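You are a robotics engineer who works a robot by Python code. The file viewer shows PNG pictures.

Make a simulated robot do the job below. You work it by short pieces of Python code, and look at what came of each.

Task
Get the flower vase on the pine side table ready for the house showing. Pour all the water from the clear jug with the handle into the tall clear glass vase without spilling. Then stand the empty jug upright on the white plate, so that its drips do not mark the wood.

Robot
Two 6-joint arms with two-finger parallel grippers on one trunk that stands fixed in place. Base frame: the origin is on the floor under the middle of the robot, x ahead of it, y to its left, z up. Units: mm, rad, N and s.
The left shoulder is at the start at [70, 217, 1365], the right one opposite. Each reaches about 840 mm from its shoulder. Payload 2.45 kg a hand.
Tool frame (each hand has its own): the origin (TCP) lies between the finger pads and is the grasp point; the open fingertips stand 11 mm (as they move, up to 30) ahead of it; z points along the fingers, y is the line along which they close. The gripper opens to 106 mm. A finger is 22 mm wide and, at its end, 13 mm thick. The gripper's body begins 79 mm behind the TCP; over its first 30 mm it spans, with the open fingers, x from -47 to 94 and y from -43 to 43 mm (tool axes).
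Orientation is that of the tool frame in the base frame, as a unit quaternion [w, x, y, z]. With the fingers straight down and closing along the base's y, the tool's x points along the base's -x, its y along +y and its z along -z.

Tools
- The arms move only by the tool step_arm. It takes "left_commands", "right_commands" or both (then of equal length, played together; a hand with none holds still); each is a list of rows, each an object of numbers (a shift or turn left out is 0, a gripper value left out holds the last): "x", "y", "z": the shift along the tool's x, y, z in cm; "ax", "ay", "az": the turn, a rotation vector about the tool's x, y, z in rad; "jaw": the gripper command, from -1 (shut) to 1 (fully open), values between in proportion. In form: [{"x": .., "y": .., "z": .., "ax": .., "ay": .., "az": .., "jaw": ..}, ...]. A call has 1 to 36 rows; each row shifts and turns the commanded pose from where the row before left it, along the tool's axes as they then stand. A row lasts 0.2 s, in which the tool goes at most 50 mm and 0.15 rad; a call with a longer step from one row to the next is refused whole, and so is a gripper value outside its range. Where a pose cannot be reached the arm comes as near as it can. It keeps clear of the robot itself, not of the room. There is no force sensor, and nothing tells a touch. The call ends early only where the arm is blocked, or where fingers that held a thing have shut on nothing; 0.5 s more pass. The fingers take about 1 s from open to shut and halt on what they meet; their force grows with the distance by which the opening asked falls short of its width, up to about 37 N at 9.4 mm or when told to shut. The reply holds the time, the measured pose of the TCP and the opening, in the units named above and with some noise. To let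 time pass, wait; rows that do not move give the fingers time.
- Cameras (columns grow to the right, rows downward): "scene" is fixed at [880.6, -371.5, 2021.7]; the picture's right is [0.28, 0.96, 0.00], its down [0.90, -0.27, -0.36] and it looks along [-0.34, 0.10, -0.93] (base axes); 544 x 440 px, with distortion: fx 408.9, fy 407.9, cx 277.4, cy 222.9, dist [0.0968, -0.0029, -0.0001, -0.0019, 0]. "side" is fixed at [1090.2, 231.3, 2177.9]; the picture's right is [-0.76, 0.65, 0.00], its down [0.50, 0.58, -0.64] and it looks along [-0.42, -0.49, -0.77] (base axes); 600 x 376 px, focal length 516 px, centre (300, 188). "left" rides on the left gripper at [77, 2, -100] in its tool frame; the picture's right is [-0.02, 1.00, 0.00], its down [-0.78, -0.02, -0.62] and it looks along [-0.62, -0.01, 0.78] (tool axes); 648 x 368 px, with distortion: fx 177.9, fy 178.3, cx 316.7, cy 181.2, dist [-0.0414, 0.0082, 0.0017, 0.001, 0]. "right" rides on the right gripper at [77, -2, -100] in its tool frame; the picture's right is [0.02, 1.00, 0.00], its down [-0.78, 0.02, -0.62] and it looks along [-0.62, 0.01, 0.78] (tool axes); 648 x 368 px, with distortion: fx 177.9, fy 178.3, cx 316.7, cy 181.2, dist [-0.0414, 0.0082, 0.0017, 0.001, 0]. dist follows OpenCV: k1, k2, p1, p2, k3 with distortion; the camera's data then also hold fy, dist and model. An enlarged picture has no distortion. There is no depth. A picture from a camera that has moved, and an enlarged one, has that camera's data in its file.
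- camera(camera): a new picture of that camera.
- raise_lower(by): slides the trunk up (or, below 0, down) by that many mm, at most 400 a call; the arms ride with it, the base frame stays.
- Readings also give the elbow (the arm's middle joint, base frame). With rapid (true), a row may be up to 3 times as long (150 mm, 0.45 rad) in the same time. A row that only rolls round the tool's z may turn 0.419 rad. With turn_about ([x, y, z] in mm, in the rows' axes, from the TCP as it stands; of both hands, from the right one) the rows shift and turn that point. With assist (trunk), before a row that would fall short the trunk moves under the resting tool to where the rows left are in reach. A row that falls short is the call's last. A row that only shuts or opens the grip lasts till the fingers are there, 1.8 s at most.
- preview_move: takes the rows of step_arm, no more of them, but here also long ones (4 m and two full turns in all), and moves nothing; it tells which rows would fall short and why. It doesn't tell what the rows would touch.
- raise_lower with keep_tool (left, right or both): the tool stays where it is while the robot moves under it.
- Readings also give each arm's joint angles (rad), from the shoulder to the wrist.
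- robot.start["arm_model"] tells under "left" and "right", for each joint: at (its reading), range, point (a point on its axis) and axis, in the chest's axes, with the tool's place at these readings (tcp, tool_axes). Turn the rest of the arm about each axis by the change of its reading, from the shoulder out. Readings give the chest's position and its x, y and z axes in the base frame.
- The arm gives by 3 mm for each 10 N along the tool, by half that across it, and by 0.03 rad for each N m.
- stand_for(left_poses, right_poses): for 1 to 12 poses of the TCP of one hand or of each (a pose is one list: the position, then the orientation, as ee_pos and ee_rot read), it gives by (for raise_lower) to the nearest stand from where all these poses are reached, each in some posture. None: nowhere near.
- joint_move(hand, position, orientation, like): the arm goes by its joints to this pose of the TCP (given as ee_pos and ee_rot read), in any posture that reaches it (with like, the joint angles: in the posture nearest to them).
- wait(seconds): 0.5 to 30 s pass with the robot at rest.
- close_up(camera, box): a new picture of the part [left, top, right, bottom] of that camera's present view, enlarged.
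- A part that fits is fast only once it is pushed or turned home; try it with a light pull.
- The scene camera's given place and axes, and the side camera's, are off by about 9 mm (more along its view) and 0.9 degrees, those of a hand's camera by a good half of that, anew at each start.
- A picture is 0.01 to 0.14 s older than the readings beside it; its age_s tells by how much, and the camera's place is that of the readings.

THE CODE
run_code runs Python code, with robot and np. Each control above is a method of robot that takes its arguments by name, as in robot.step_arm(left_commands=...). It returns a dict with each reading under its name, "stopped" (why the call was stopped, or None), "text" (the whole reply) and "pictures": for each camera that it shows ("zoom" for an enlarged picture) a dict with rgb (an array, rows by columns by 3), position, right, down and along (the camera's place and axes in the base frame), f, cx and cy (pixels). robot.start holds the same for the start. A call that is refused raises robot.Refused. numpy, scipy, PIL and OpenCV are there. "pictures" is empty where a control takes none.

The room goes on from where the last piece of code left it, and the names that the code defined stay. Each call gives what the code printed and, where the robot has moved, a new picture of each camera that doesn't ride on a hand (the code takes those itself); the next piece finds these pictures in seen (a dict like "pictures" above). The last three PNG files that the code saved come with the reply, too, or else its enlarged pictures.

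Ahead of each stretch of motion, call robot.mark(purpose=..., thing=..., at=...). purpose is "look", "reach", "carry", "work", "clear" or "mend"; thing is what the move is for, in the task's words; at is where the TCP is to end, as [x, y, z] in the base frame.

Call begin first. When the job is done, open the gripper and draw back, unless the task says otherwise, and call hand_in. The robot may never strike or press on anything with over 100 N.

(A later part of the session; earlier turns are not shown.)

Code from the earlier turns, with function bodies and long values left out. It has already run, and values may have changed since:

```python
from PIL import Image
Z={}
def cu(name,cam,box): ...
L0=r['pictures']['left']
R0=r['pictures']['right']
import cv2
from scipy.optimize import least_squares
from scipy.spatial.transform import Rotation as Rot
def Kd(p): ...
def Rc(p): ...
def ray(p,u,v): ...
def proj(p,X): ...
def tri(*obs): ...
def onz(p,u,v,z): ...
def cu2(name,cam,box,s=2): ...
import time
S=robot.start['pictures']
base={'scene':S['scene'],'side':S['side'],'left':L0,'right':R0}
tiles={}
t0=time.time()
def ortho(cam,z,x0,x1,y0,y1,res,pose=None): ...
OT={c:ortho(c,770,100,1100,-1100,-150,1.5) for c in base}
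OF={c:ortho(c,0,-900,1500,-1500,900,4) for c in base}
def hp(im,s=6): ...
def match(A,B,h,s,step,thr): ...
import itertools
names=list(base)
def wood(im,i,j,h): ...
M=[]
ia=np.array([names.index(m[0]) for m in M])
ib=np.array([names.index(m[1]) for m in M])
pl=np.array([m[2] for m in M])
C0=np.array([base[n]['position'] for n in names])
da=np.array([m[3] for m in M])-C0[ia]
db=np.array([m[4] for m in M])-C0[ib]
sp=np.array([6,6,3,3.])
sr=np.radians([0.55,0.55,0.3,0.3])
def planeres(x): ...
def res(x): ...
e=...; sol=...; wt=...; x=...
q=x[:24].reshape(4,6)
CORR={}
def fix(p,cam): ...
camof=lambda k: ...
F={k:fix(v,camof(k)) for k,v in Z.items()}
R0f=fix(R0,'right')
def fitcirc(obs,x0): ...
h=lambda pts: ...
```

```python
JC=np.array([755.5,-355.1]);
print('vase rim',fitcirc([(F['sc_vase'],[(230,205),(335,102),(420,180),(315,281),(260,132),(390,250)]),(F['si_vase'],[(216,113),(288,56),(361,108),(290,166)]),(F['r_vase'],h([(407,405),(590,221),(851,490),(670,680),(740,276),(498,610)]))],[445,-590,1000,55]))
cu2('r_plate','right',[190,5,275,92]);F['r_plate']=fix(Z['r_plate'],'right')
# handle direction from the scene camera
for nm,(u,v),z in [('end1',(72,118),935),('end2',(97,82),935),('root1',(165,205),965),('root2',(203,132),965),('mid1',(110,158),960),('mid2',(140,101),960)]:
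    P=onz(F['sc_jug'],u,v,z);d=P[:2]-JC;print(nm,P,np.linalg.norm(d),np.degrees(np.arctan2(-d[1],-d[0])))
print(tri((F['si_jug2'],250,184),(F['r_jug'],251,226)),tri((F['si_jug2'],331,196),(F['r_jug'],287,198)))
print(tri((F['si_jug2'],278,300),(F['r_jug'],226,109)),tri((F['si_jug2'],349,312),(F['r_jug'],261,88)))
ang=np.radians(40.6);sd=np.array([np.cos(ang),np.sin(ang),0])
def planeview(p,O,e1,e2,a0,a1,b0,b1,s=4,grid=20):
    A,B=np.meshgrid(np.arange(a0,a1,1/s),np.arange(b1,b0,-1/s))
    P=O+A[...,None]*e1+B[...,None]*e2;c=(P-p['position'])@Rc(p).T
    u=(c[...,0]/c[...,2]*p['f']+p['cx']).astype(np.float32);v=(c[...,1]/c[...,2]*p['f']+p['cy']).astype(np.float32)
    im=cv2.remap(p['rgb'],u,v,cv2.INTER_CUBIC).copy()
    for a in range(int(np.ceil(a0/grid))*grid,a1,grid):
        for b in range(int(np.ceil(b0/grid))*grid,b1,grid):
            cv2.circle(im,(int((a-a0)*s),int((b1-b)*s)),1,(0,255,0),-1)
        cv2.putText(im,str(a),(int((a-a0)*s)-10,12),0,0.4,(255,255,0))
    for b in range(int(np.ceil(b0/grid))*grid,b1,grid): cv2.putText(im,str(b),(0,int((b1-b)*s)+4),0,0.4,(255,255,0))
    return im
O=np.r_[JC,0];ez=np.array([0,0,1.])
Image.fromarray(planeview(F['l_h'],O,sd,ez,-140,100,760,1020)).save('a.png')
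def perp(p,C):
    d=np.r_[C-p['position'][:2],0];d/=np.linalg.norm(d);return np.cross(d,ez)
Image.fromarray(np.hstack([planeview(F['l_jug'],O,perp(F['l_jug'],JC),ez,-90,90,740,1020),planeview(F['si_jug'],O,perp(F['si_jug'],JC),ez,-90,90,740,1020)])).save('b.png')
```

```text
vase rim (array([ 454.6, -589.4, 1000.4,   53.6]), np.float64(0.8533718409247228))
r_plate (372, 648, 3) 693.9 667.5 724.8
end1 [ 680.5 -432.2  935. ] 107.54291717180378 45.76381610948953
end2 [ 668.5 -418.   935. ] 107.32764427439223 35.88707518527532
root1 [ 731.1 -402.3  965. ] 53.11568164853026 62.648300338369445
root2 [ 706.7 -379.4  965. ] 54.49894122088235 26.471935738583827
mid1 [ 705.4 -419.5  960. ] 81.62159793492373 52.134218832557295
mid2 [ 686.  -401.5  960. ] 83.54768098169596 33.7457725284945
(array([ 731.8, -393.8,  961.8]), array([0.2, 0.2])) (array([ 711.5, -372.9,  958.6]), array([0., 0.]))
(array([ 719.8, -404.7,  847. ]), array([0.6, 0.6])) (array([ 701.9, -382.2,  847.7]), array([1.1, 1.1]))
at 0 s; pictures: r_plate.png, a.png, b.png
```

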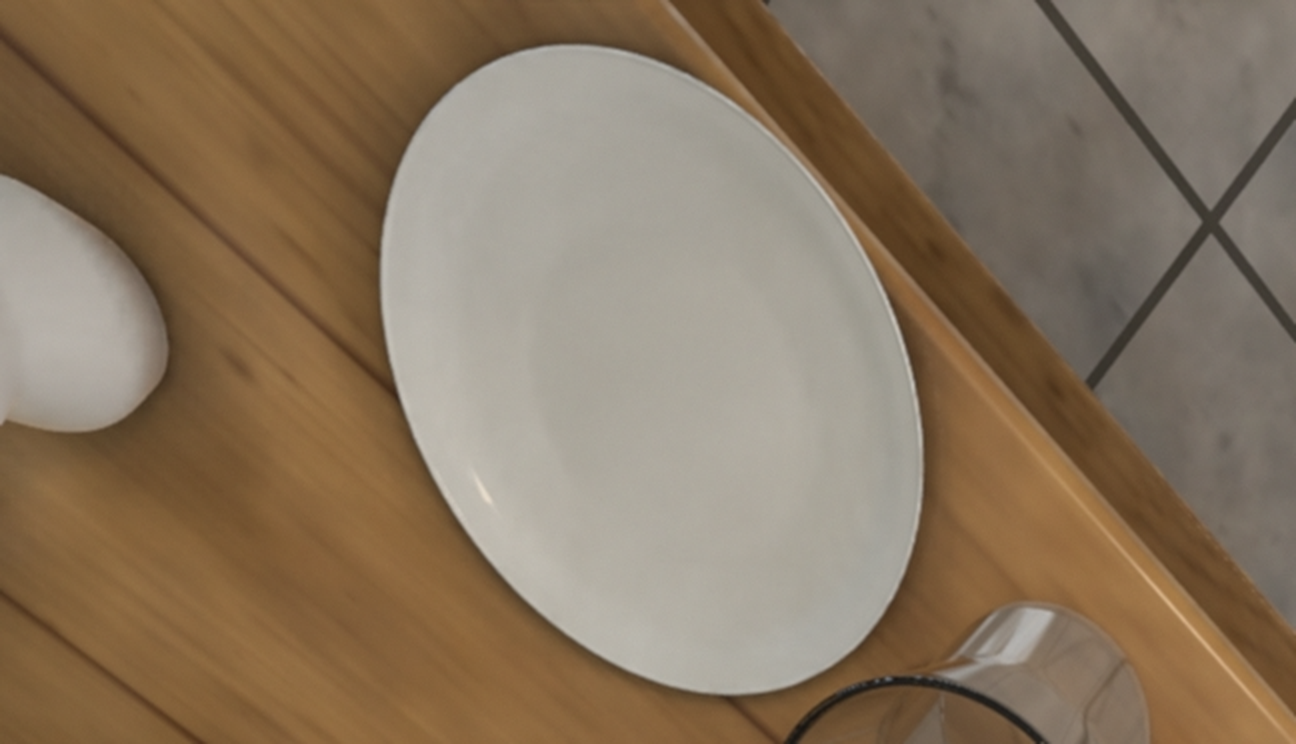

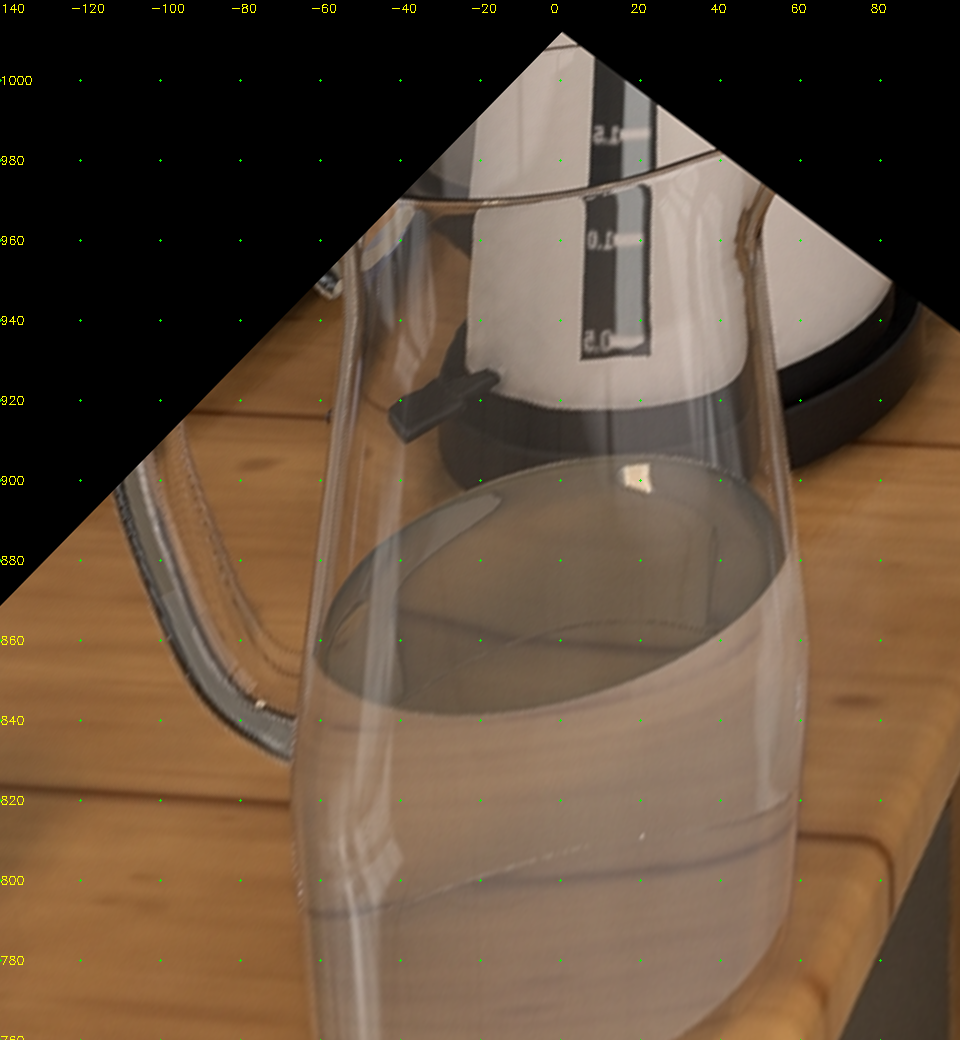

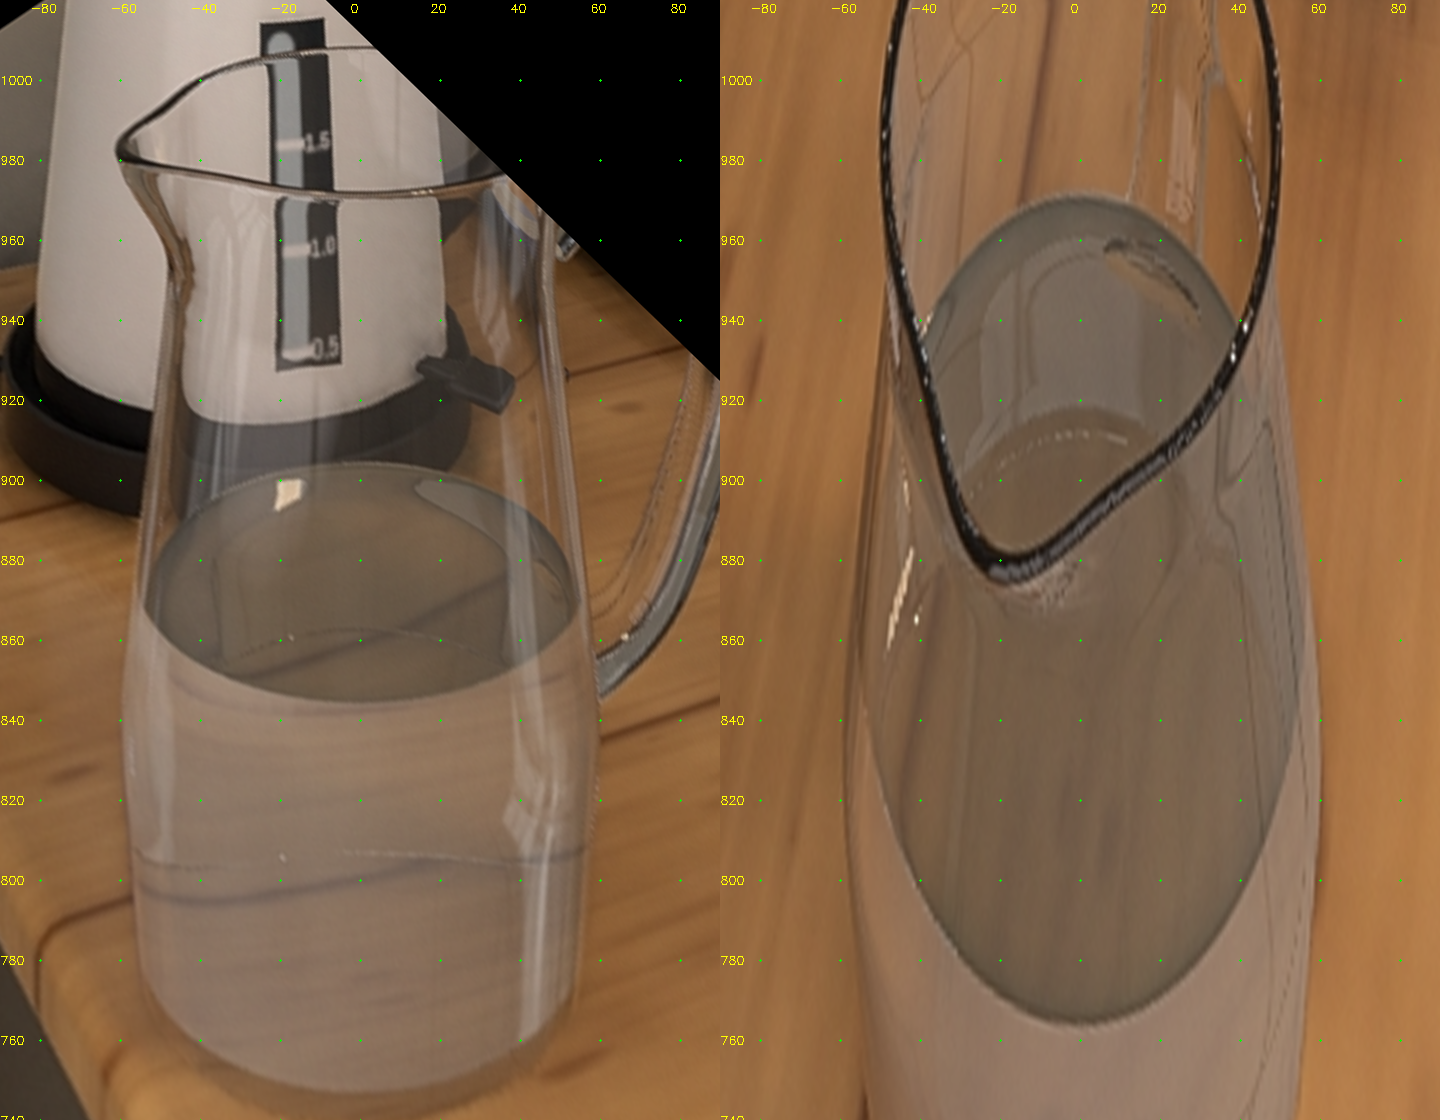

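```python
def qR(q): return Rot.from_quat([q[1],q[2],q[3],q[0]]).as_matrix()
def Rq(R): q=Rot.from_matrix(R).as_quat();return [float(q[3]),float(q[0]),float(q[1]),float(q[2])]
st=robot.start
P0=np.array(st['right_ee_pos']);Rt0=qR(st['right_ee_rot'])
def toolpt(u,v,y):
    o,w=ray(R0f,u/2,v/2);o=Rt0.T@(o-P0);w=Rt0.T@w;return o+w*(y-o[1])/w[1]
for nm,pts,y in [('Ldist',[(494,320),(506,362),(478,416),(457,370)],-53),('Lmid',[(450,386),(473,432),(436,507),(397,458)],-53),('Rdist',[(797,327),(781,368),(813,420),(838,378)],53),('Rmid',[(846,391),(819,438),(861,511),(905,465)],53)]:
    print(nm,[toolpt(u,v,y) for u,v in pts])
cu2('sc_g','scene',[90,60,200,145]);cu2('si_g','side',[295,30,385,115])
AM=st['arm_model']['right'];AT=np.array(AM['at']);RG=np.array(AM['range']);PT=np.array(AM['point']);AX=np.array(AM['axis'])
def fk(qj,zc=1365.2,allp=False):
    R=np.eye(3);t=np.zeros(3);pts=[]
    for i in range(7):
        pts.append(R@PT[i]+t)
        if i==2: continue
        Ri=Rot.from_rotvec(AX[i]/np.linalg.norm(AX[i])*(qj[i]-AT[i])).as_matrix()
        t=t+R@(PT[i]-Ri@PT[i]);R=R@Ri
    CA=np.array(st['chest axes']).T;c=np.array([4.5,-1.6,zc])
    P=CA@(R@np.array(AM['tcp'])+t)+c;Rt=CA@R@np.array(AM['tool_axes']).T
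    if allp: return P,Rt,np.array(pts)@CA.T+c
    return P,Rt
print(fk(st['right_joint angles'],allp=True))
idx=[0,1,3,4,5,6]
def ik(P,R,zc,q0):
    def r(y):
        qj=np.zeros(7);qj[idx]=y;p,Rt=fk(qj,zc)
        return np.r_[(p-P)/200,Rot.from_matrix(Rt@R.T).as_rotvec()]
    s=least_squares(r,np.clip(np.array(q0)[idx],RG[idx,0]+1e-3,RG[idx,1]-1e-3),bounds=(RG[idx,0],RG[idx,1]),max_nfev=40)
    qj=np.zeros(7);qj[idx]=s.x;return qj,np.linalg.norm(s.fun)
rng=np.random.default_rng(0)
def allik(P,R,zc,n=14):
    out=[]
    for k in range(n):
        qj,e=ik(P,R,zc,rng.uniform(RG[:,0],RG[:,1]))
        if e<1e-3 and not any(np.abs(qj-o).max()<0.02 for o in out): out.append(qj)
    return out
def toolR(phi,tilt=0,up=1):
    phi=np.radians(phi);z=np.array([np.cos(phi),np.sin(phi),0]);xx=ez*up
    R=np.c_[xx,np.cross(z,xx),z]
    return Rot.from_rotvec(-z*np.radians(tilt)).as_matrix()@R
print(toolR(-49.4,90))
np.set_printoptions(precision=2)
t0=time.time()
for up in(1,-1):
  for zc in (1200,1100):
    print('up',up,zc)
    for nm,P,R in [('grasp',[759,-359,938],toolR(-49.4,0,up)),('over',[455,-589,1200],toolR(-49.4,0,up)),('pour',[410,-628,1090],toolR(-49.4,110,up)),('place',[347,-727,945],toolR(-49.4,0,up))]:
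        print(nm,*allik(np.array(P),R,zc,10))
print(time.time()-t0)
```

```text
Ldist [array([  8.9, -53. ,  10.9]), array([-11.7, -53. ,  12.3]), array([ -9.2, -53. , -19.3]), array([ 12.4, -53. , -21.5])]
Lmid [array([ 11.4, -53. , -27.3]), array([-10.4, -53. , -25. ]), array([ -8.6, -53. , -51.6]), array([ 14.7, -53. , -53.5])]
Rdist [array([14.5, 53. ,  2.1]), array([-4. , 53. ,  2.7]), array([ -1.4,  53. , -25.5]), array([ 16.9,  53. , -26.9])]
Rmid [array([ 16.7,  53. , -31.8]), array([ -2.8,  53. , -31.3]), array([ -1. ,  53. , -55.3]), array([ 18.9,  53. , -56.3])]
sc_g (442, 544, 3) 2080.3 929.7 822.2
si_g (376, 600, 3) 2284.9 123.1 698.9
(array([ 391.2, -456.9, 1379.1]), array([[-1., -0.,  0.],
       [-0.,  1., -0.],
       [-0., -0., -1.]]), array([[  70.3, -147.7, 1365.6],
       [  70.3, -216.8, 1365.7],
       [  61.8, -288.7, 1417.8],
       [  71.3, -456.7, 1544.2],
       [ 173.4, -472.8, 1572.8],
       [ 390.9, -456.7, 1596.1],
       [ 391. , -456.7, 1541.1]]))
[[ 0.8 -0.   0.7]
 [ 0.7 -0.  -0.8]
 [ 0.   1.   0. ]]
up 1 1200
grasp [ 0.79 -0.04  0.    0.63  1.43  0.9   1.75] [ 0.79 -0.04  0.    0.63 -1.71 -0.9  -1.39]
over
pour
place
up 1 1100
grasp [ 0.76 -0.05  0.    1.01 -1.45 -0.9  -1.82] [ 0.76 -0.05  0.    1.01  1.69  0.9   1.32]
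over
pour
place
up -1 1200
grasp [ 0.79 -0.04  0.    0.63 -1.71 -0.9   1.75] [ 0.79 -0.04  0.    0.63  1.43  0.9  -1.39]
over
pour
place
up -1 1100
grasp [ 0.76 -0.05  0.    1.01 -1.45 -0.9   1.32]
over
pour
place
9.379834651947021
at 0 s; pictures: sc_g.png, si_g.png
```

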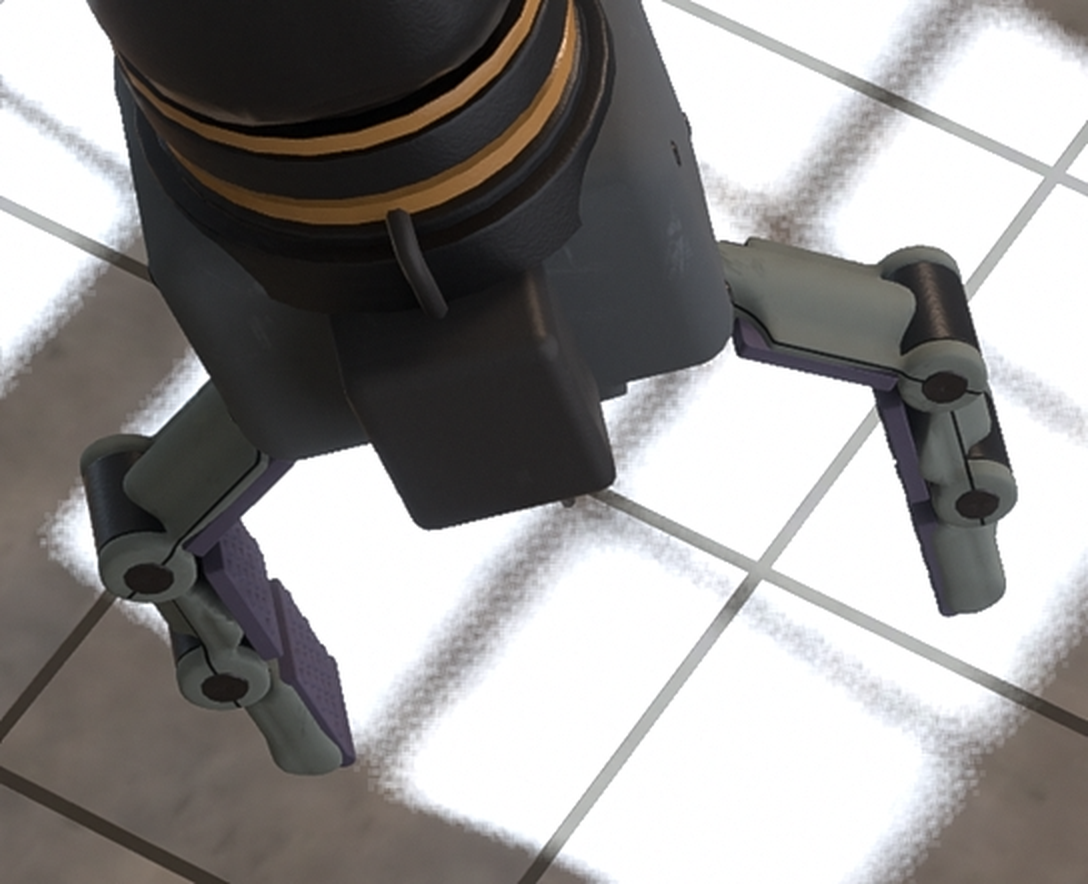

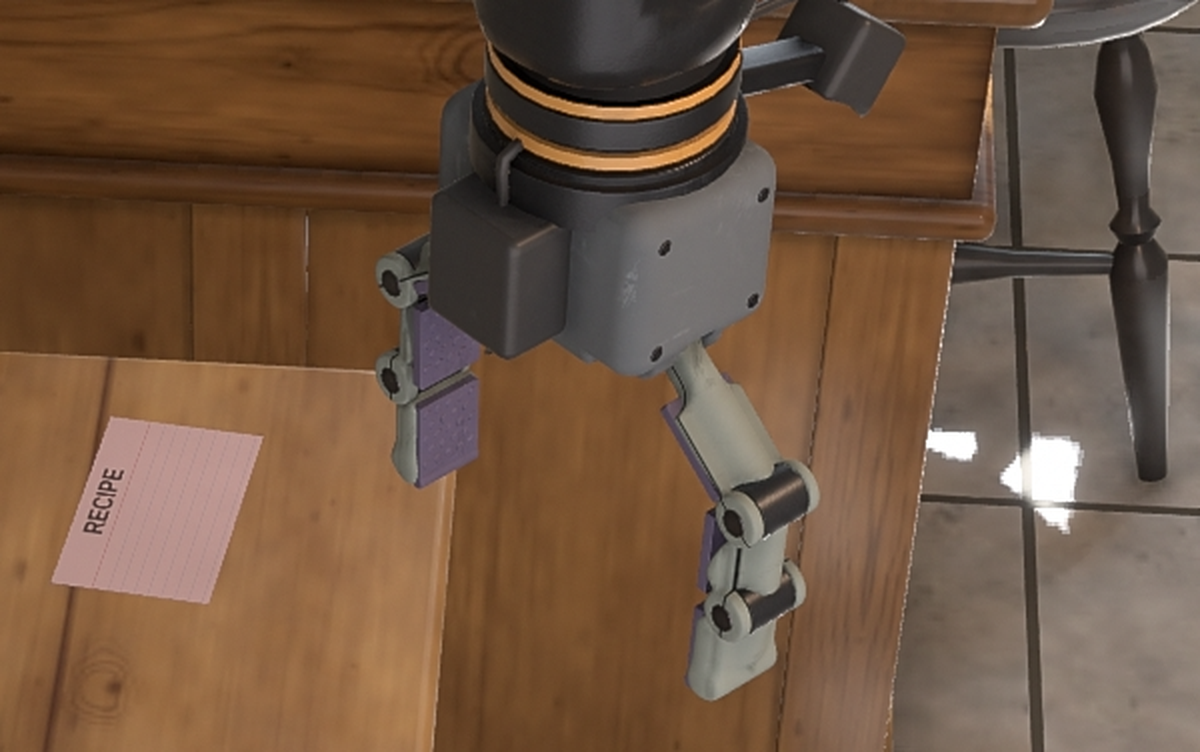

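```python
for k in('sc_g','si_g'):F[k]=fix(Z[k],camof(k))
KN=[((944,386),(731,522)),((979,505),(717,619)),((148,579),(389,284)),((225,687),(389,381))]
for a,b in KN:
    X,e=tri((F['sc_g'],*h([a])[0]),(F['si_g'],*h([b])[0]));print(Rt0.T@(X-P0),e)
print('cam in tool',Rt0.T@(R0f['position']-P0),Rt0.T@(R0['position']-P0))
cu2('r_fl','right',[145,150,265,262]);cu2('r_fr','right',[380,150,500,262])
r=robot.camera(camera='right');print(r['text'])
```

```text
[-11.26  68.02 -55.39] [0.02 0.02]
[-12.12  67.55 -23.51] [0.24 0.24]
[-11.61 -65.01 -54.28] [0.11 0.11]
[-11.58 -63.96 -22.47] [0.08 0.08]
cam in tool [ 78.21  -4.48 -98.95] [  77.1   -1.8 -101.2]
r_fl (372, 648, 3) 569.6 693.5 104.5
r_fr (372, 648, 3) 570.5 -83.1 104.6
taken
at 0 s; pictures: r_fl.png, r_fr.png
```

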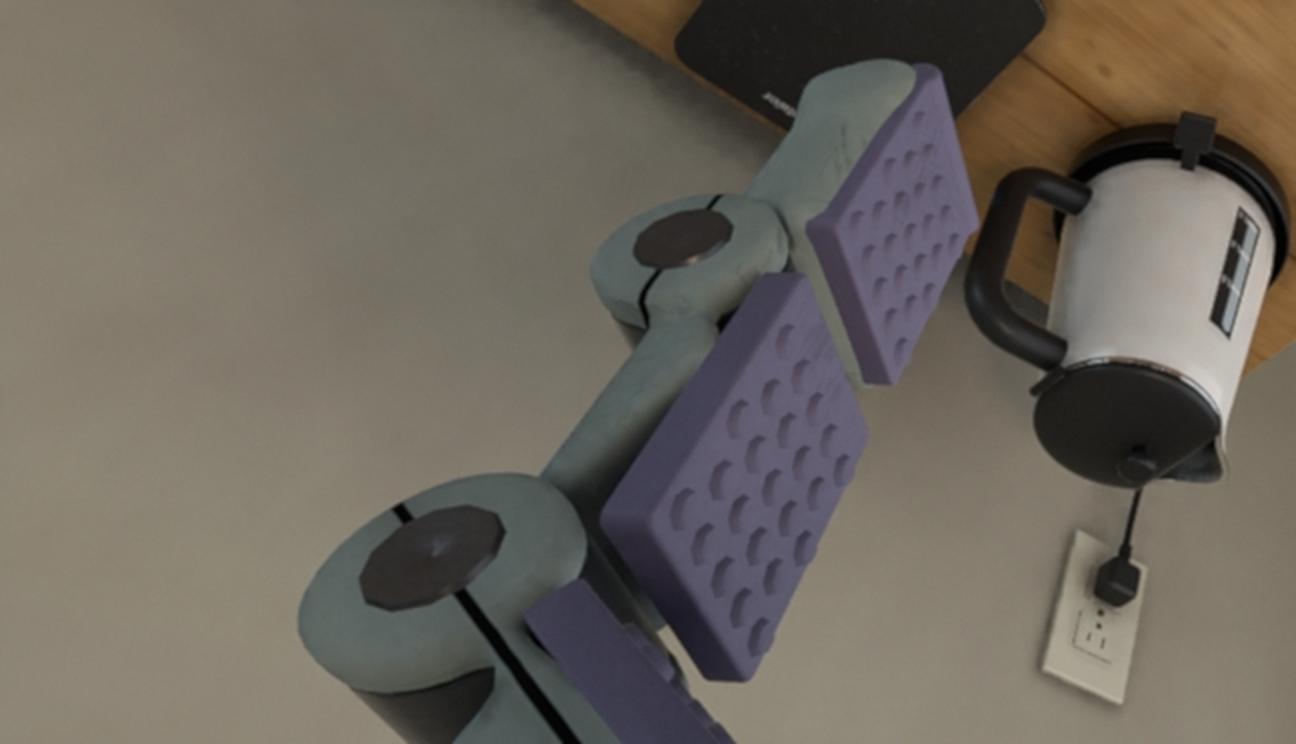

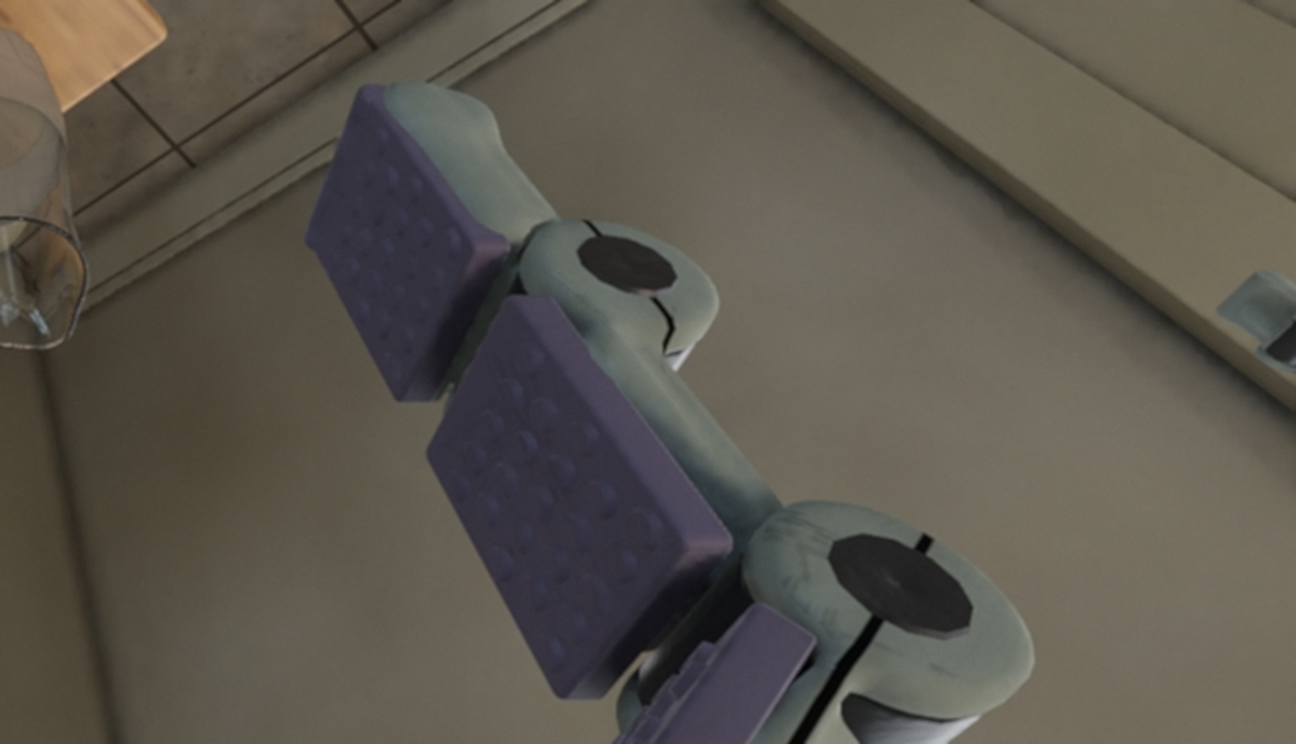

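```python
Rct0=Rc(R0f)@Rt0   # rows: camera axes in tool
def toolcam(p,pos,Rct):
    o=dict(p);o['position']=pos;o['right'],o['down'],o['along']=Rct;return o
Lp=h([(683,239),(432,558),(937,67),(978,226),(894,382),(828,225),(806,277),(868,432),(749,679),(646,520)])
Rp=h([(628,264),(901,586),(363,87),(305,243),(399,400),(477,246),(510,298),(427,453),(559,696),(686,546)])
def model(y,s):
    w1,w2,a1,a2,z1,z2,z3,z4,yp=y[6:]
    return np.array([[w1,s*65.75,-23],[w2,s*66.5,-54.8],[a1,s*yp,z1],[-a1,s*yp,z1],[-a1,s*yp,z2],[a1,s*yp,z2],[a2,s*yp,z3],[-a2,s*yp,z3],[-a2,s*yp,z4],[a2,s*yp,z4]])
def r_(y):
    Rct=Rct0@Rot.from_rotvec(y[3:6]).as_matrix().T
    return np.r_[(proj(toolcam(Z['r_fl'],y[:3],Rct),model(y,-1))-Lp).ravel()/0.8,(proj(toolcam(Z['r_fr'],y[:3],Rct),model(y,1))-Rp).ravel()/0.8,y[3:6]/0.003]
s=least_squares(r_,[77,-2,-100,0,0,0,13,14,10,11,10,-20,-26,-52,53.5]);print(s.x,np.degrees(s.x[3:6]),np.abs(s.fun).max())
HP=s.x[:3].copy();HR=Rct0@Rot.from_rotvec(s.x[3:6]).as_matrix().T
cu2('l_neck','left',[10,140,110,215]);F['l_neck']=fix(Z['l_neck'],'left')
Image.fromarray(planeview(F['l_neck'],O,perp(F['l_neck'],JC),ez,-80,70,880,1000,8,10)).save('a.png')
zz=[780.6,790,810,840,860,880,900,920,940,955,970,990.7];rr=[53,55.5,57.7,59.6,58,55.3,52.8,50.5,48.2,47.2,48,50]
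rout=lambda z:np.interp(z,zz,rr)
def spout(z,a): return 14.5*np.clip((z-953)/37.7,0,1)**1.3*np.exp(-(a/0.38)**2)
g=np.stack(np.meshgrid(np.arange(-62,66,1.5),np.arange(-61.5,62,1.5),np.arange(789,990.7,1.5),indexing='ij'),-1).reshape(-1,3)
g=g[np.hypot(g[:,0],g[:,1])<rout(g[:,2])-2.7+spout(g[:,2],np.arctan2(g[:,1],g[:,0]))]
dv=1.5**3/1000;V0=(g[:,2]<876.4).sum()*dv;print('V0',V0,'cap',len(g)*dv)
for th in range(50,105,4):
    t=np.radians(th);hh=-(g[:,0]-62)*np.sin(t)+(g[:,2]-990.7)*np.cos(t)
    print(th,[(hh<d).sum()*dv//1 for d in(0,5,10,15)])
```

```text
[ 76.47  -5.82 -99.6    0.     0.02   0.01  12.62  11.9   10.81  10.34   9.69 -17.96 -24.81 -50.65  54.96] [0.15 0.89 0.32] 5.1892982804839
l_neck (372, 648, 3) 834.0 1591.5 208.2
V0 844.961625 cap 1664.485875
50 [np.float64(1139.0), np.float64(1201.0), np.float64(1262.0), np.float64(1319.0)]
54 [np.float64(1039.0), np.float64(1110.0), np.float64(1179.0), np.float64(1245.0)]
58 [np.float64(913.0), np.float64(994.0), np.float64(1072.0), np.float64(1149.0)]
62 [np.float64(762.0), np.float64(849.0), np.float64(938.0), np.float64(1025.0)]
66 [np.float64(598.0), np.float64(684.0), np.float64(776.0), np.float64(870.0)]
70 [np.float64(440.0), np.float64(520.0), np.float64(608.0), np.float64(701.0)]
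74 [np.float64(297.0), np.float64(368.0), np.float64(448.0), np.float64(537.0)]
78 [np.float64(173.0), np.float64(232.0), np.float64(302.0), np.float64(382.0)]
82 [np.float64(75.0), np.float64(119.0), np.float64(174.0), np.float64(243.0)]
86 [np.float64(11.0), np.float64(35.0), np.float64(72.0), np.float64(124.0)]
90 [np.float64(0.0), np.float64(0.0), np.float64(11.0), np.float64(38.0)]
94 [np.float64(0.0), np.float64(0.0), np.float64(1.0), np.float64(4.0)]
98 [np.float64(0.0), np.float64(0.0), np.float64(1.0), np.float64(3.0)]
102 [np.float64(0.0), np.float64(0.0), np.float64(1.0), np.float64(3.0)]
at 0 s; pictures: l_neck.png, a.png
```

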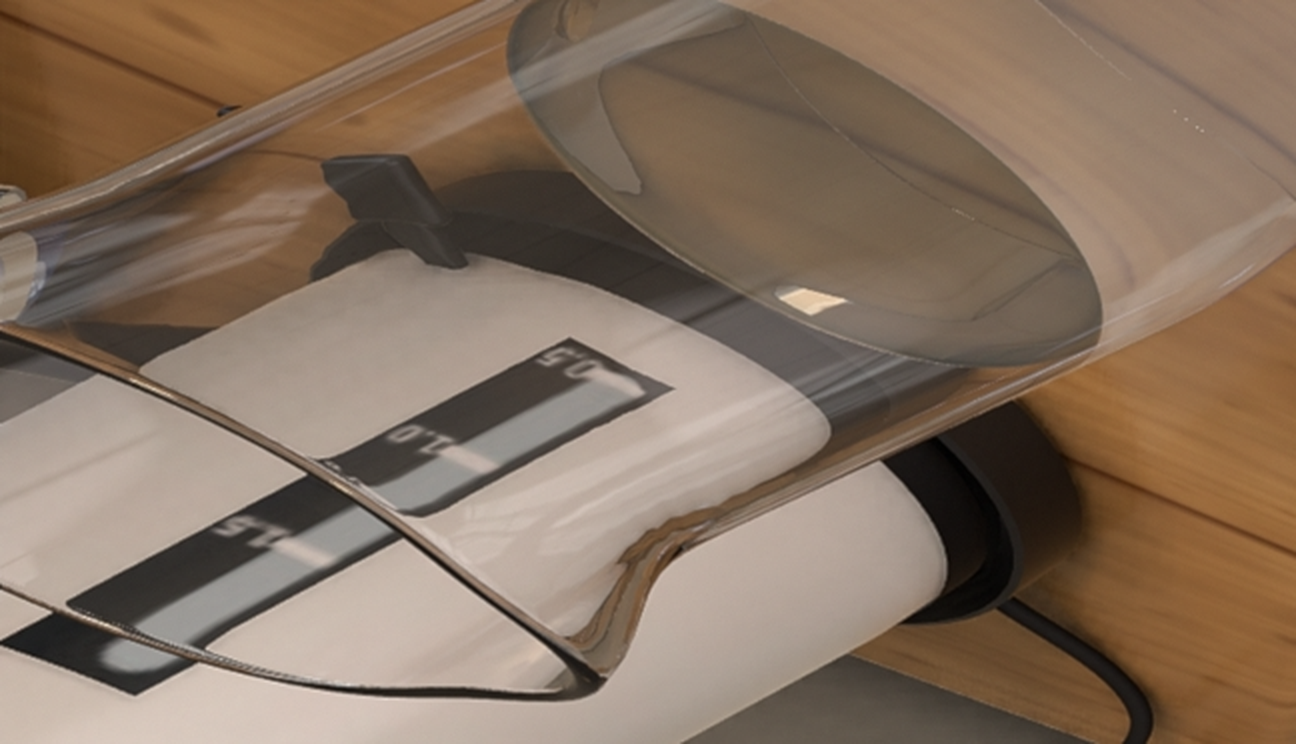

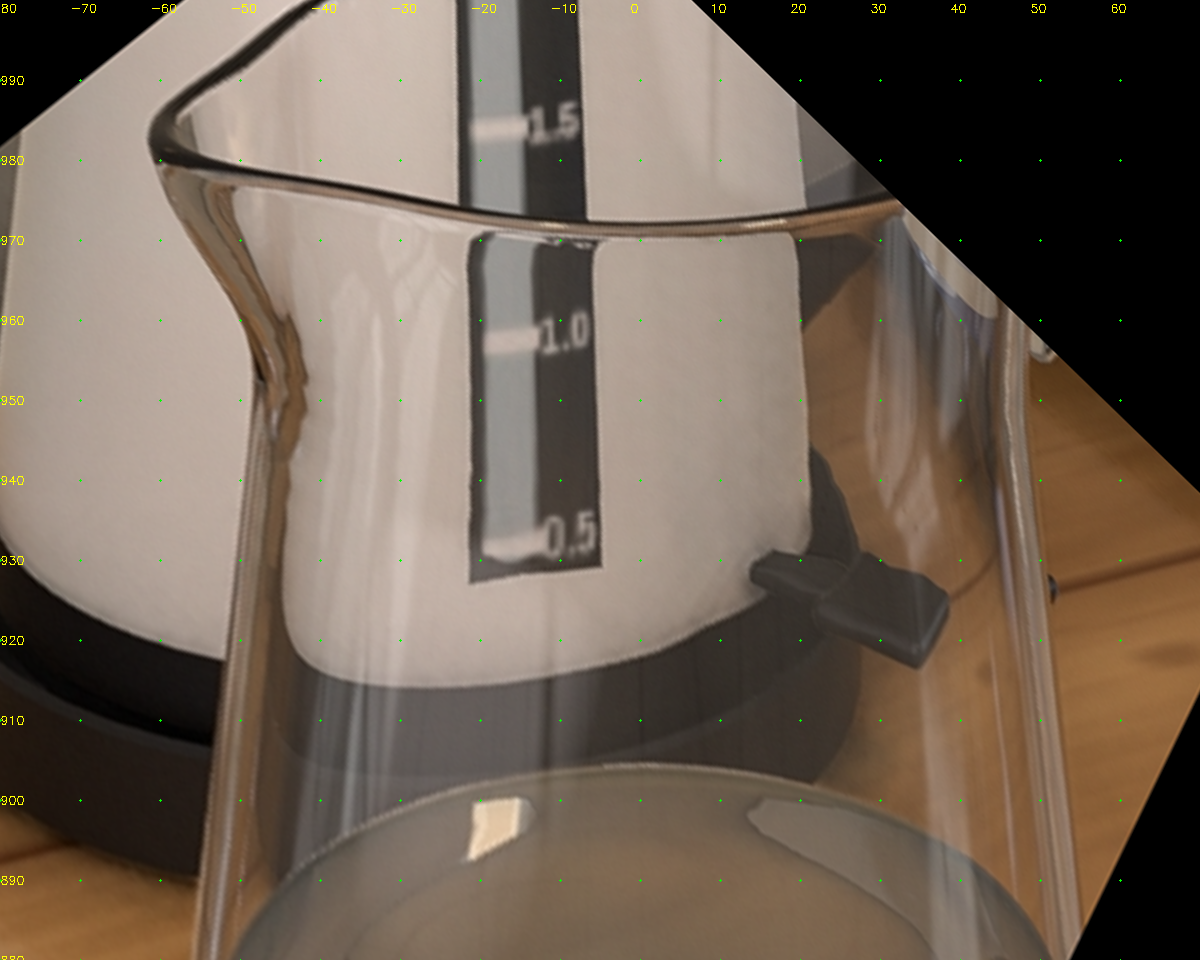

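```python
zz=[780.6,790,810,840,860,880,900,920,930,940,950,960,975,990.7];rr=[53,55.5,57.7,59.6,58.3,55.8,53.8,51.6,50.5,49.3,48.3,48,48.6,50]
VC=np.array([454.6,-589.4,1000.4]);PC=np.array([344,-723.3])
def jugR(phi,tilt=0):
    ph=np.radians(phi);z=np.array([np.cos(ph),np.sin(ph),0]);s_=np.cross(ez,z)
    return Rot.from_rotvec(-z*np.radians(tilt)).as_matrix()@np.c_[s_,-z,ez]
def pourP(phi,th,back=20,hgt=None):
    if hgt is None: hgt=np.interp(th,[0,45,60,75,90,110],[130,62,42,31,22,18])
    return VC-back*jugR(phi)[:,0]+ez*hgt-jugR(phi,th)@np.array([64,0,51])
qg=np.array([0.79,-0.04,0,0.63,-1.71,-0.9,1.75]);a_=toolR(-49.4)[:,2];G=np.r_[JC,939]
for zc in(1170,1190):
    for d in(100,0): print(zc,d,*ik(G-a_*d,toolR(-49.4,0,-1),zc,qg))
for zc,phi in[(1320,-85),(1350,-80),(1350,-70),(1400,-65)]:
    print(zc,phi);qq=qg
    for nm,P,R in [('mid',np.array([480,-400,1110]),toolR(-65,0,-1)),('mid2',np.array([330,-500,1110]),toolR(phi,0,-1)),('pre',pourP(phi,0,80),toolR(phi,0,-1))]+[(th,pourP(phi,th),toolR(phi,th,-1)) for th in(45,60,90,115)]+[('ab',np.r_[PC,1040],toolR(-60,0,-1)),('pl',np.r_[PC,945],toolR(-55,0,-1))]:
        qq,e=ik(P,R,zc,qq);print('  ',nm,P,qq,round(e,3),fk(qq,zc,True)[2][3])
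qp,_=ik(G-a_*100,toolR(-49.4,0,-1),1185,qg)
for t in np.linspace(0,1,9):
    P,R,pts=fk(AT+(qp-AT)*t,1365,True);print(P,R[:,2],pts[3])
```

```text
1170 100 [ 0.47 -0.24  0.    1.22 -1.69 -0.95  1.41] 6.292144819370172e-13
1170 0 [ 0.74 -0.05  0.    0.82 -1.61 -0.9   1.58] 7.68000495337329e-13
1190 100 [ 0.47 -0.23  0.    1.16 -1.72 -0.95  1.48] 1.6426128491513529e-15
1190 0 [ 0.76 -0.05  0.    0.73 -1.67 -0.9   1.67] 7.229469203418851e-11
1320 -85
   mid [ 480 -400 1110] [-0.08 -0.07  0.    2.02 -1.47 -1.13  1.17] 0.0 [  76.84 -195.18 1022.27]
   mid2 [ 330 -500 1110] [-0.39  0.57  0.    2.23 -1.08 -1.82  1.39] 0.0 [   3.19 -378.37 1077.94]
   pre [ 311.15 -601.95 1079.4 ] [-0.77  1.46  0.    2.07 -0.18 -2.    2.26] 0.0 [  69.55 -512.69 1277.17]
   45 [ 353.67 -598.23 1071.59] [-1.11  2.22  0.    1.94  0.6  -1.84  2.1 ] 0.0 [ 244.94 -453.53 1374.28]
   60 [ 358.8  -597.78 1072.33] [-1.11  2.25  0.    1.93  0.62 -1.83  1.85] 0.0 [ 250.61 -448.8  1376.13]
   90 [ 383.87 -595.59 1086.4 ] [-1.09  2.32  0.    1.9   0.69 -1.78  1.29] 0.0 [ 263.61 -434.5  1388.82]
   115 [ 415.57 -592.81 1097.96] [-1.09  2.43  0.    1.83  0.79 -1.71  0.83] 0.0 [ 283.37 -411.33 1399.16]
   ab [ 344.  -723.3 1040. ] [-1.04  1.57  0.    1.6  -0.46 -1.41  2.66] 0.094 [  85.2  -514.37 1294.83]
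   pl [ 344.  -723.3  945. ] [-0.61  0.98  0.    1.35 -1.09 -0.97  2.5 ] 0.0 [  -0.99 -463.65 1167.46]
1350 -80
   mid [ 480 -400 1110] [-0.1  -0.07  0.    1.94 -1.51 -1.13  1.27] 0.0 [  69.89 -197.47 1052.04]
   mid2 [ 330 -500 1110] [-0.48  0.56  0.    2.2  -1.09 -1.71  1.5 ] 0.0 [ -19.28 -373.9  1112.3 ]
   pre [ 312.79 -614.41 1079.4 ] [-0.77  1.29  0.    2.   -0.42 -1.84  2.18] 0.0 [  34.21 -502.59 1270.17]
   45 [ 354.82 -606.99 1071.59] [-0.46  0.9   0.    1.89 -0.74 -1.65  1.04] 0.0 [  14.6  -449.96 1171.69]
   60 [ 359.89 -606.1  1072.33] [-0.44  0.88  0.    1.88 -0.76 -1.64  0.75] 0.0 [  16.92 -445.75 1165.63]
   90 [ 384.68 -601.73 1086.4 ] [-0.33  0.82  0.    1.86 -0.8  -1.61  0.13] 0.0 [  32.59 -433.85 1148.23]
   115 [ 416.02 -596.2  1097.96] [-0.19  0.72  0.    1.8  -0.87 -1.55 -0.42] 0.0 [  57.1  -412.41 1124.65]
   ab [ 344.  -723.3 1040. ] [-1.08  1.57  0.    1.6  -0.47 -1.36  2.7 ] 0.004 [  84.22 -514.37 1324.28]
   pl [ 344.  -723.3  945. ] [-0.49  0.85  0.    1.22 -1.26 -0.89  2.54] 0.0 [   4.63 -440.52 1163.2 ]
1350 -70
   mid [ 480 -400 1110] [-0.1  -0.07  0.    1.94 -1.51 -1.13  1.27] 0.0 [  69.89 -197.47 1052.04]
   mid2 [ 330 -500 1110] [-0.66  0.8   0.    2.28 -0.95 -1.71  1.68] 0.0 [ -32.86 -430.44 1168.41]
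   pre [ 319.28 -638.65 1079.4 ] [-1.    1.57  0.    1.92 -0.3  -1.77  2.49] 0.069 [  86.37 -514.37 1325.54]
   45 [ 359.39 -624.05 1071.59] [-1.14  1.94  0.    1.91  0.05 -1.77  1.96] 0.0 [ 179.27 -494.72 1368.26]
   60 [ 364.23 -622.29 1072.33] [-1.15  1.98  0.    1.91  0.09 -1.76  1.72] 0.0 [ 189.48 -490.27 1371.5 ]
   90 [ 387.88 -613.68 1086.4 ] [-1.12  2.07  0.    1.91  0.18 -1.75  1.2 ] 0.0 [ 210.35 -478.73 1385.29]
   115 [ 417.79 -602.8  1097.96] [-1.12  2.22  0.    1.88  0.33 -1.71  0.81] 0.0 [ 244.73 -454.38 1401.13]
   ab [ 344.  -723.3 1040. ] [-1.08  1.57  0.    1.6  -0.47 -1.36  2.7 ] 0.004 [  84.22 -514.37 1324.28]
   pl [ 344.  -723.3  945. ] [-0.49  0.85  0.    1.22 -1.26 -0.89  2.54] 0.0 [   4.63 -440.52 1163.2 ]
1400 -65
   mid [ 480 -400 1110] [-0.12 -0.05  0.    1.81 -1.57 -1.13  1.44] 0.0 [  64.71 -200.84 1101.89]
   mid2 [ 330 -500 1110] [-0.69  0.64  0.    2.15 -1.1  -1.48  1.77] 0.0 [ -59.37 -394.92 1198.27]
   pre [ 324.09 -650.26 1079.4 ] [-0.87  1.23  0.    1.81 -0.65 -1.48  2.34] 0.0 [  14.35 -497.74 1314.62]
   45 [ 362.78 -632.22 1071.59] [-0.6   0.95  0.    1.75 -0.84 -1.33  1.29] 0.0 [  -3.7  -458.78 1241.1 ]
   60 [ 367.44 -630.04 1072.33] [-0.58  0.93  0.    1.75 -0.85 -1.32  1.01] 0.0 [  -2.62 -455.66 1235.98]
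   90 [ 390.25 -619.41 1086.4 ] [-0.5   0.9   0.    1.77 -0.85 -1.32  0.39] 0.0 [   6.45 -449.13 1223.33]
   115 [ 419.1  -605.96 1097.96] [-0.38  0.81  0.    1.76 -0.88 -1.28 -0.17] 0.0 [  20.6  -431.91 1198.76]
   ab [ 344.  -723.3 1040. ] [-0.62  1.02  0.    1.42 -0.94 -1.06  2.39] 0.0 [   3.36 -469.92 1255.97]
   pl [ 344.  -723.3  945. ] [-0.28  0.69  0.    0.93 -1.59 -0.82  2.71] 0.0 [  35.26 -406.84 1172.24]
[ 391.45 -457.22 1378.9 ] [ 0. -0. -1.] [  71.46 -456.7  1543.99]
[ 434.01 -555.77 1325.44] [ 0.18 -0.18 -0.97] [  80.38 -498.43 1465.5 ]
[ 470.86 -631.18 1262.76] [ 0.28 -0.36 -0.89] [  97.39 -514.28 1379.49]
[ 502.42 -673.64 1195.22] [ 0.33 -0.53 -0.78] [ 121.17 -502.79 1294.42]
[ 533.04 -675.91 1131.48] [ 0.33 -0.67 -0.66] [ 149.16 -465.02 1218.51]
[ 567.9  -635.07 1082.71] [ 0.34 -0.78 -0.52] [ 177.82 -404.43 1158.92]
[ 609.35 -552.23 1059.53] [ 0.4  -0.84 -0.36] [ 203.05 -326.6  1121.03]
[ 653.81 -431.33 1070.01] [ 0.5  -0.84 -0.19] [ 220.75 -238.68 1107.95]
[ 690.42 -279.17 1119.  ] [ 0.65 -0.76 -0.  ] [ 227.34 -148.75 1120.24]
at 0 s; pictures: none, as the robot has not moved
```

```python
PHI=-49.3;Rg=toolR(PHI,0,-1);a_=Rg[:,2]
Pp=np.r_[JC,1160]-a_*120
qp,e=ik(Pp,Rg,1365,qg);print(qp,e)
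robot.mark(purpose='reach',thing='clear jug with the handle',at=[float(v) for v in np.r_[JC,939]])
r=robot.joint_move(hand='right',position=Pp.tolist(),orientation=Rq(Rg),like=qp.tolist());print(r['text']);last=r
```

```text
[ 0.43 -0.3   0.    1.34 -1.69 -0.95  1.31] 3.085032547465592e-13
Traceback (most recent call last):
  File "code14", line 6, in <module>
    r=robot.joint_move(hand='right',position=Pp.tolist(),orientation=Rq(Rg),like=qp.tolist());print(r['text']);last=r
Refused: it found no way there; nothing moved
at 0 s; pictures: scene, side
```

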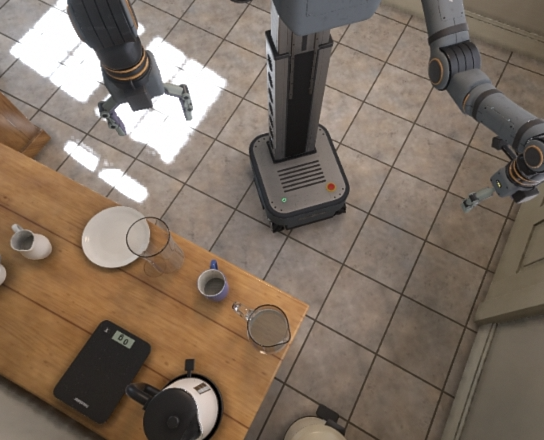

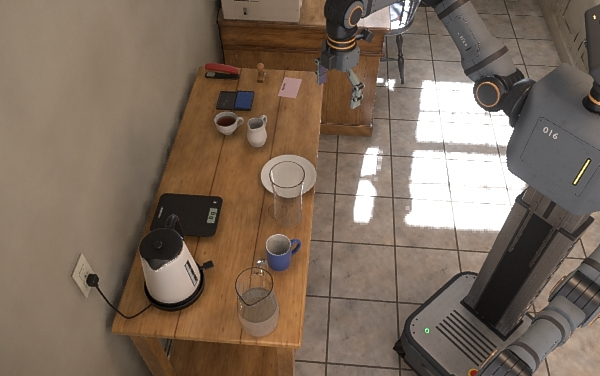

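```python
def rows_from(P,R,poses):
    rows=[]
    for Pn,Rn in poses:
        d=R.T@(Pn-P)/10;w=Rot.from_matrix(R.T@Rn).as_rotvec()
        rows.append(dict(zip(('x','y','z','ax','ay','az'),map(float,np.r_[d,w]))));P,R=Pn,Rn
    return rows
def onb(R): return Rot.from_matrix(R).as_matrix()
def jp(c,t):
    c=c.reshape(2,7);qj=AT+(qp-AT)*t+c[0]*np.sin(np.pi*t)+c[1]*np.sin(2*np.pi*t);qj[2]=0;return qj
ts=np.linspace(0,1,17)
def cost(c):
    Q=np.array([jp(c,t) for t in ts]);f=[fk(qj) for qj in Q];P=np.array([a[0] for a in f]);Rr=np.array([a[1].ravel() for a in f])
    return np.r_[np.diff(P,axis=0).ravel()/100,np.diff(Rr,axis=0).ravel()*0.7,np.diff(Q,axis=0).ravel()*0.8,10*np.maximum(0,Q-RG[:,1]+0.2)[:,idx].ravel(),10*np.maximum(0,RG[:,0]+0.1-Q)[:,idx].ravel(),np.maximum(0,1160-P[:,2])/30]
s=least_squares(cost,np.zeros(14),max_nfev=25);cj=s.x
for t in np.linspace(0,1,11):
    P,R,pts=fk(jp(cj,t),1365,True);print(round(t,1),jp(cj,t),P,R[:,2],pts[3])
poses=[(lambda f:(f[0],onb(f[1])))(fk(jp(cj,t))) for t in np.linspace(0,1,31)[1:]]
print(robot.preview_move(right_commands=rows_from(P0,Rt0,poses))['text'])
print(robot.preview_move(right_commands=rows_from(P0,Rt0,[(Pp,Rg)]))['text'])
```

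```text
0.0 [ 0.16  2.2   0.    1.66  2.21 -1.68  0.07] [ 391.45 -457.22 1378.9 ] [ 0. -0. -1.] [  71.46 -456.7  1543.99]
0.1 [ 0.21  2.07  0.    1.78  2.01 -1.54  0.26] [ 420.01 -459.44 1346.24] [ 0.15 -0.07 -0.99] [  69.67 -477.95 1511.16]
0.2 [ 0.26  1.88  0.    1.88  1.76 -1.44  0.41] [ 456.47 -453.27 1316.18] [ 0.32 -0.09 -0.94] [  75.73 -499.98 1461.42]
0.3 [ 0.3   1.61  0.    1.96  1.43 -1.37  0.5 ] [ 503.34 -438.18 1288.55] [ 0.52 -0.09 -0.85] [  95.27 -514.16 1384.9 ]
0.4 [ 0.34  1.25  0.    2.01  1.01 -1.34  0.54] [ 557.38 -415.22 1268.5 ] [ 0.7  -0.09 -0.71] [ 129.92 -499.05 1286.68]
0.5 [ 0.38  0.84  0.    2.01  0.53 -1.34  0.56] [ 605.53 -392.5  1253.96] [ 0.82 -0.16 -0.55] [ 171.06 -438.64 1192.08]
0.6 [ 0.4   0.44  0.    1.96  0.03 -1.33  0.59] [ 634.66 -374.39 1232.45] [ 0.83 -0.32 -0.45] [ 203.35 -344.9  1130.26]
0.7 [ 0.42  0.12  0.    1.86 -0.46 -1.3   0.67] [ 643.7  -355.71 1203.37] [ 0.74 -0.51 -0.43] [ 218.53 -251.53 1108.07]
0.8 [ 0.43 -0.11  0.    1.72 -0.91 -1.22  0.82] [ 645.   -334.5  1181.45] [ 0.64 -0.68 -0.36] [ 220.89 -184.55 1109.12]
0.9 [ 0.43 -0.23  0.    1.54 -1.32 -1.09  1.04] [ 654.48 -308.22 1171.26] [ 0.59 -0.78 -0.2 ] [ 218.65 -147.77 1115.16]
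1.0 [ 0.43 -0.3   0.    1.34 -1.69 -0.95  1.31] [ 677.25 -264.12 1160.  ] [ 0.65 -0.76 -0.  ] [ 215.99 -129.32 1119.39]
right hand would fall short: row 27, 28, 29, 30 (row 27: the arm would meet the robot's body; short by 11.0 mm and 0.07 rad; the last pose is in reach with the trunk moved by -350.0 mm; with assist the robot looks for a place from which the rows are in reach)
right hand would fall short: row 1 (row 1: joint 2 at its end (1 is at the shoulder); short by 230.0 mm and 0.995 rad; the last pose is in reach with the trunk moved by -350.0 mm; with assist the robot looks for a place from which the rows are in reach)
at 0 s; pictures: scene, side
```

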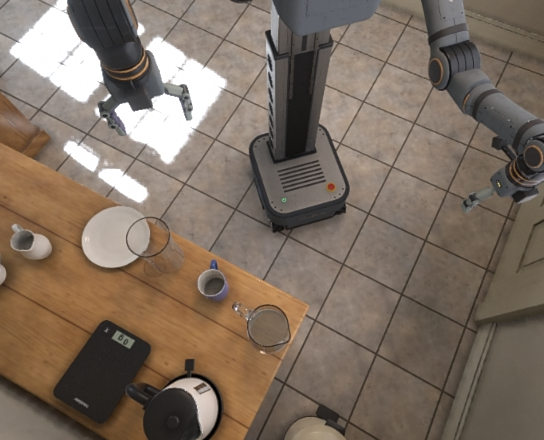

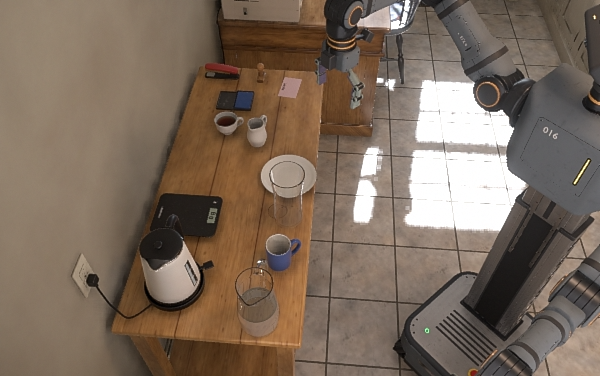

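```python
for d in (90,80,70):
    Pp=np.r_[JC,1140]-a_*d;qp,e=ik(Pp,Rg,1365,qg)
    poses=[(lambda f:(f[0],onb(f[1])))(fk(jp(cj,t))) for t in np.linspace(0,1,29)[1:]]
    ext=[(np.r_[JC,1114]-a_*45,Rg),(np.r_[JC,1114]+a_*5,Rg),(np.r_[JC,1150]+a_*5,Rg)]
    print(d,qp,robot.preview_move(right_commands=rows_from(P0,Rt0,poses+ext))['text'])
```

```text
90 [ 0.49 -0.22  0.    1.21 -1.66 -0.94  1.4 ] every row is in reach
80 [ 0.51 -0.2   0.    1.18 -1.64 -0.94  1.41] every row is in reach
70 [ 0.54 -0.17  0.    1.15 -1.63 -0.94  1.42] every row is in reach
at 0 s; pictures: scene, side
```

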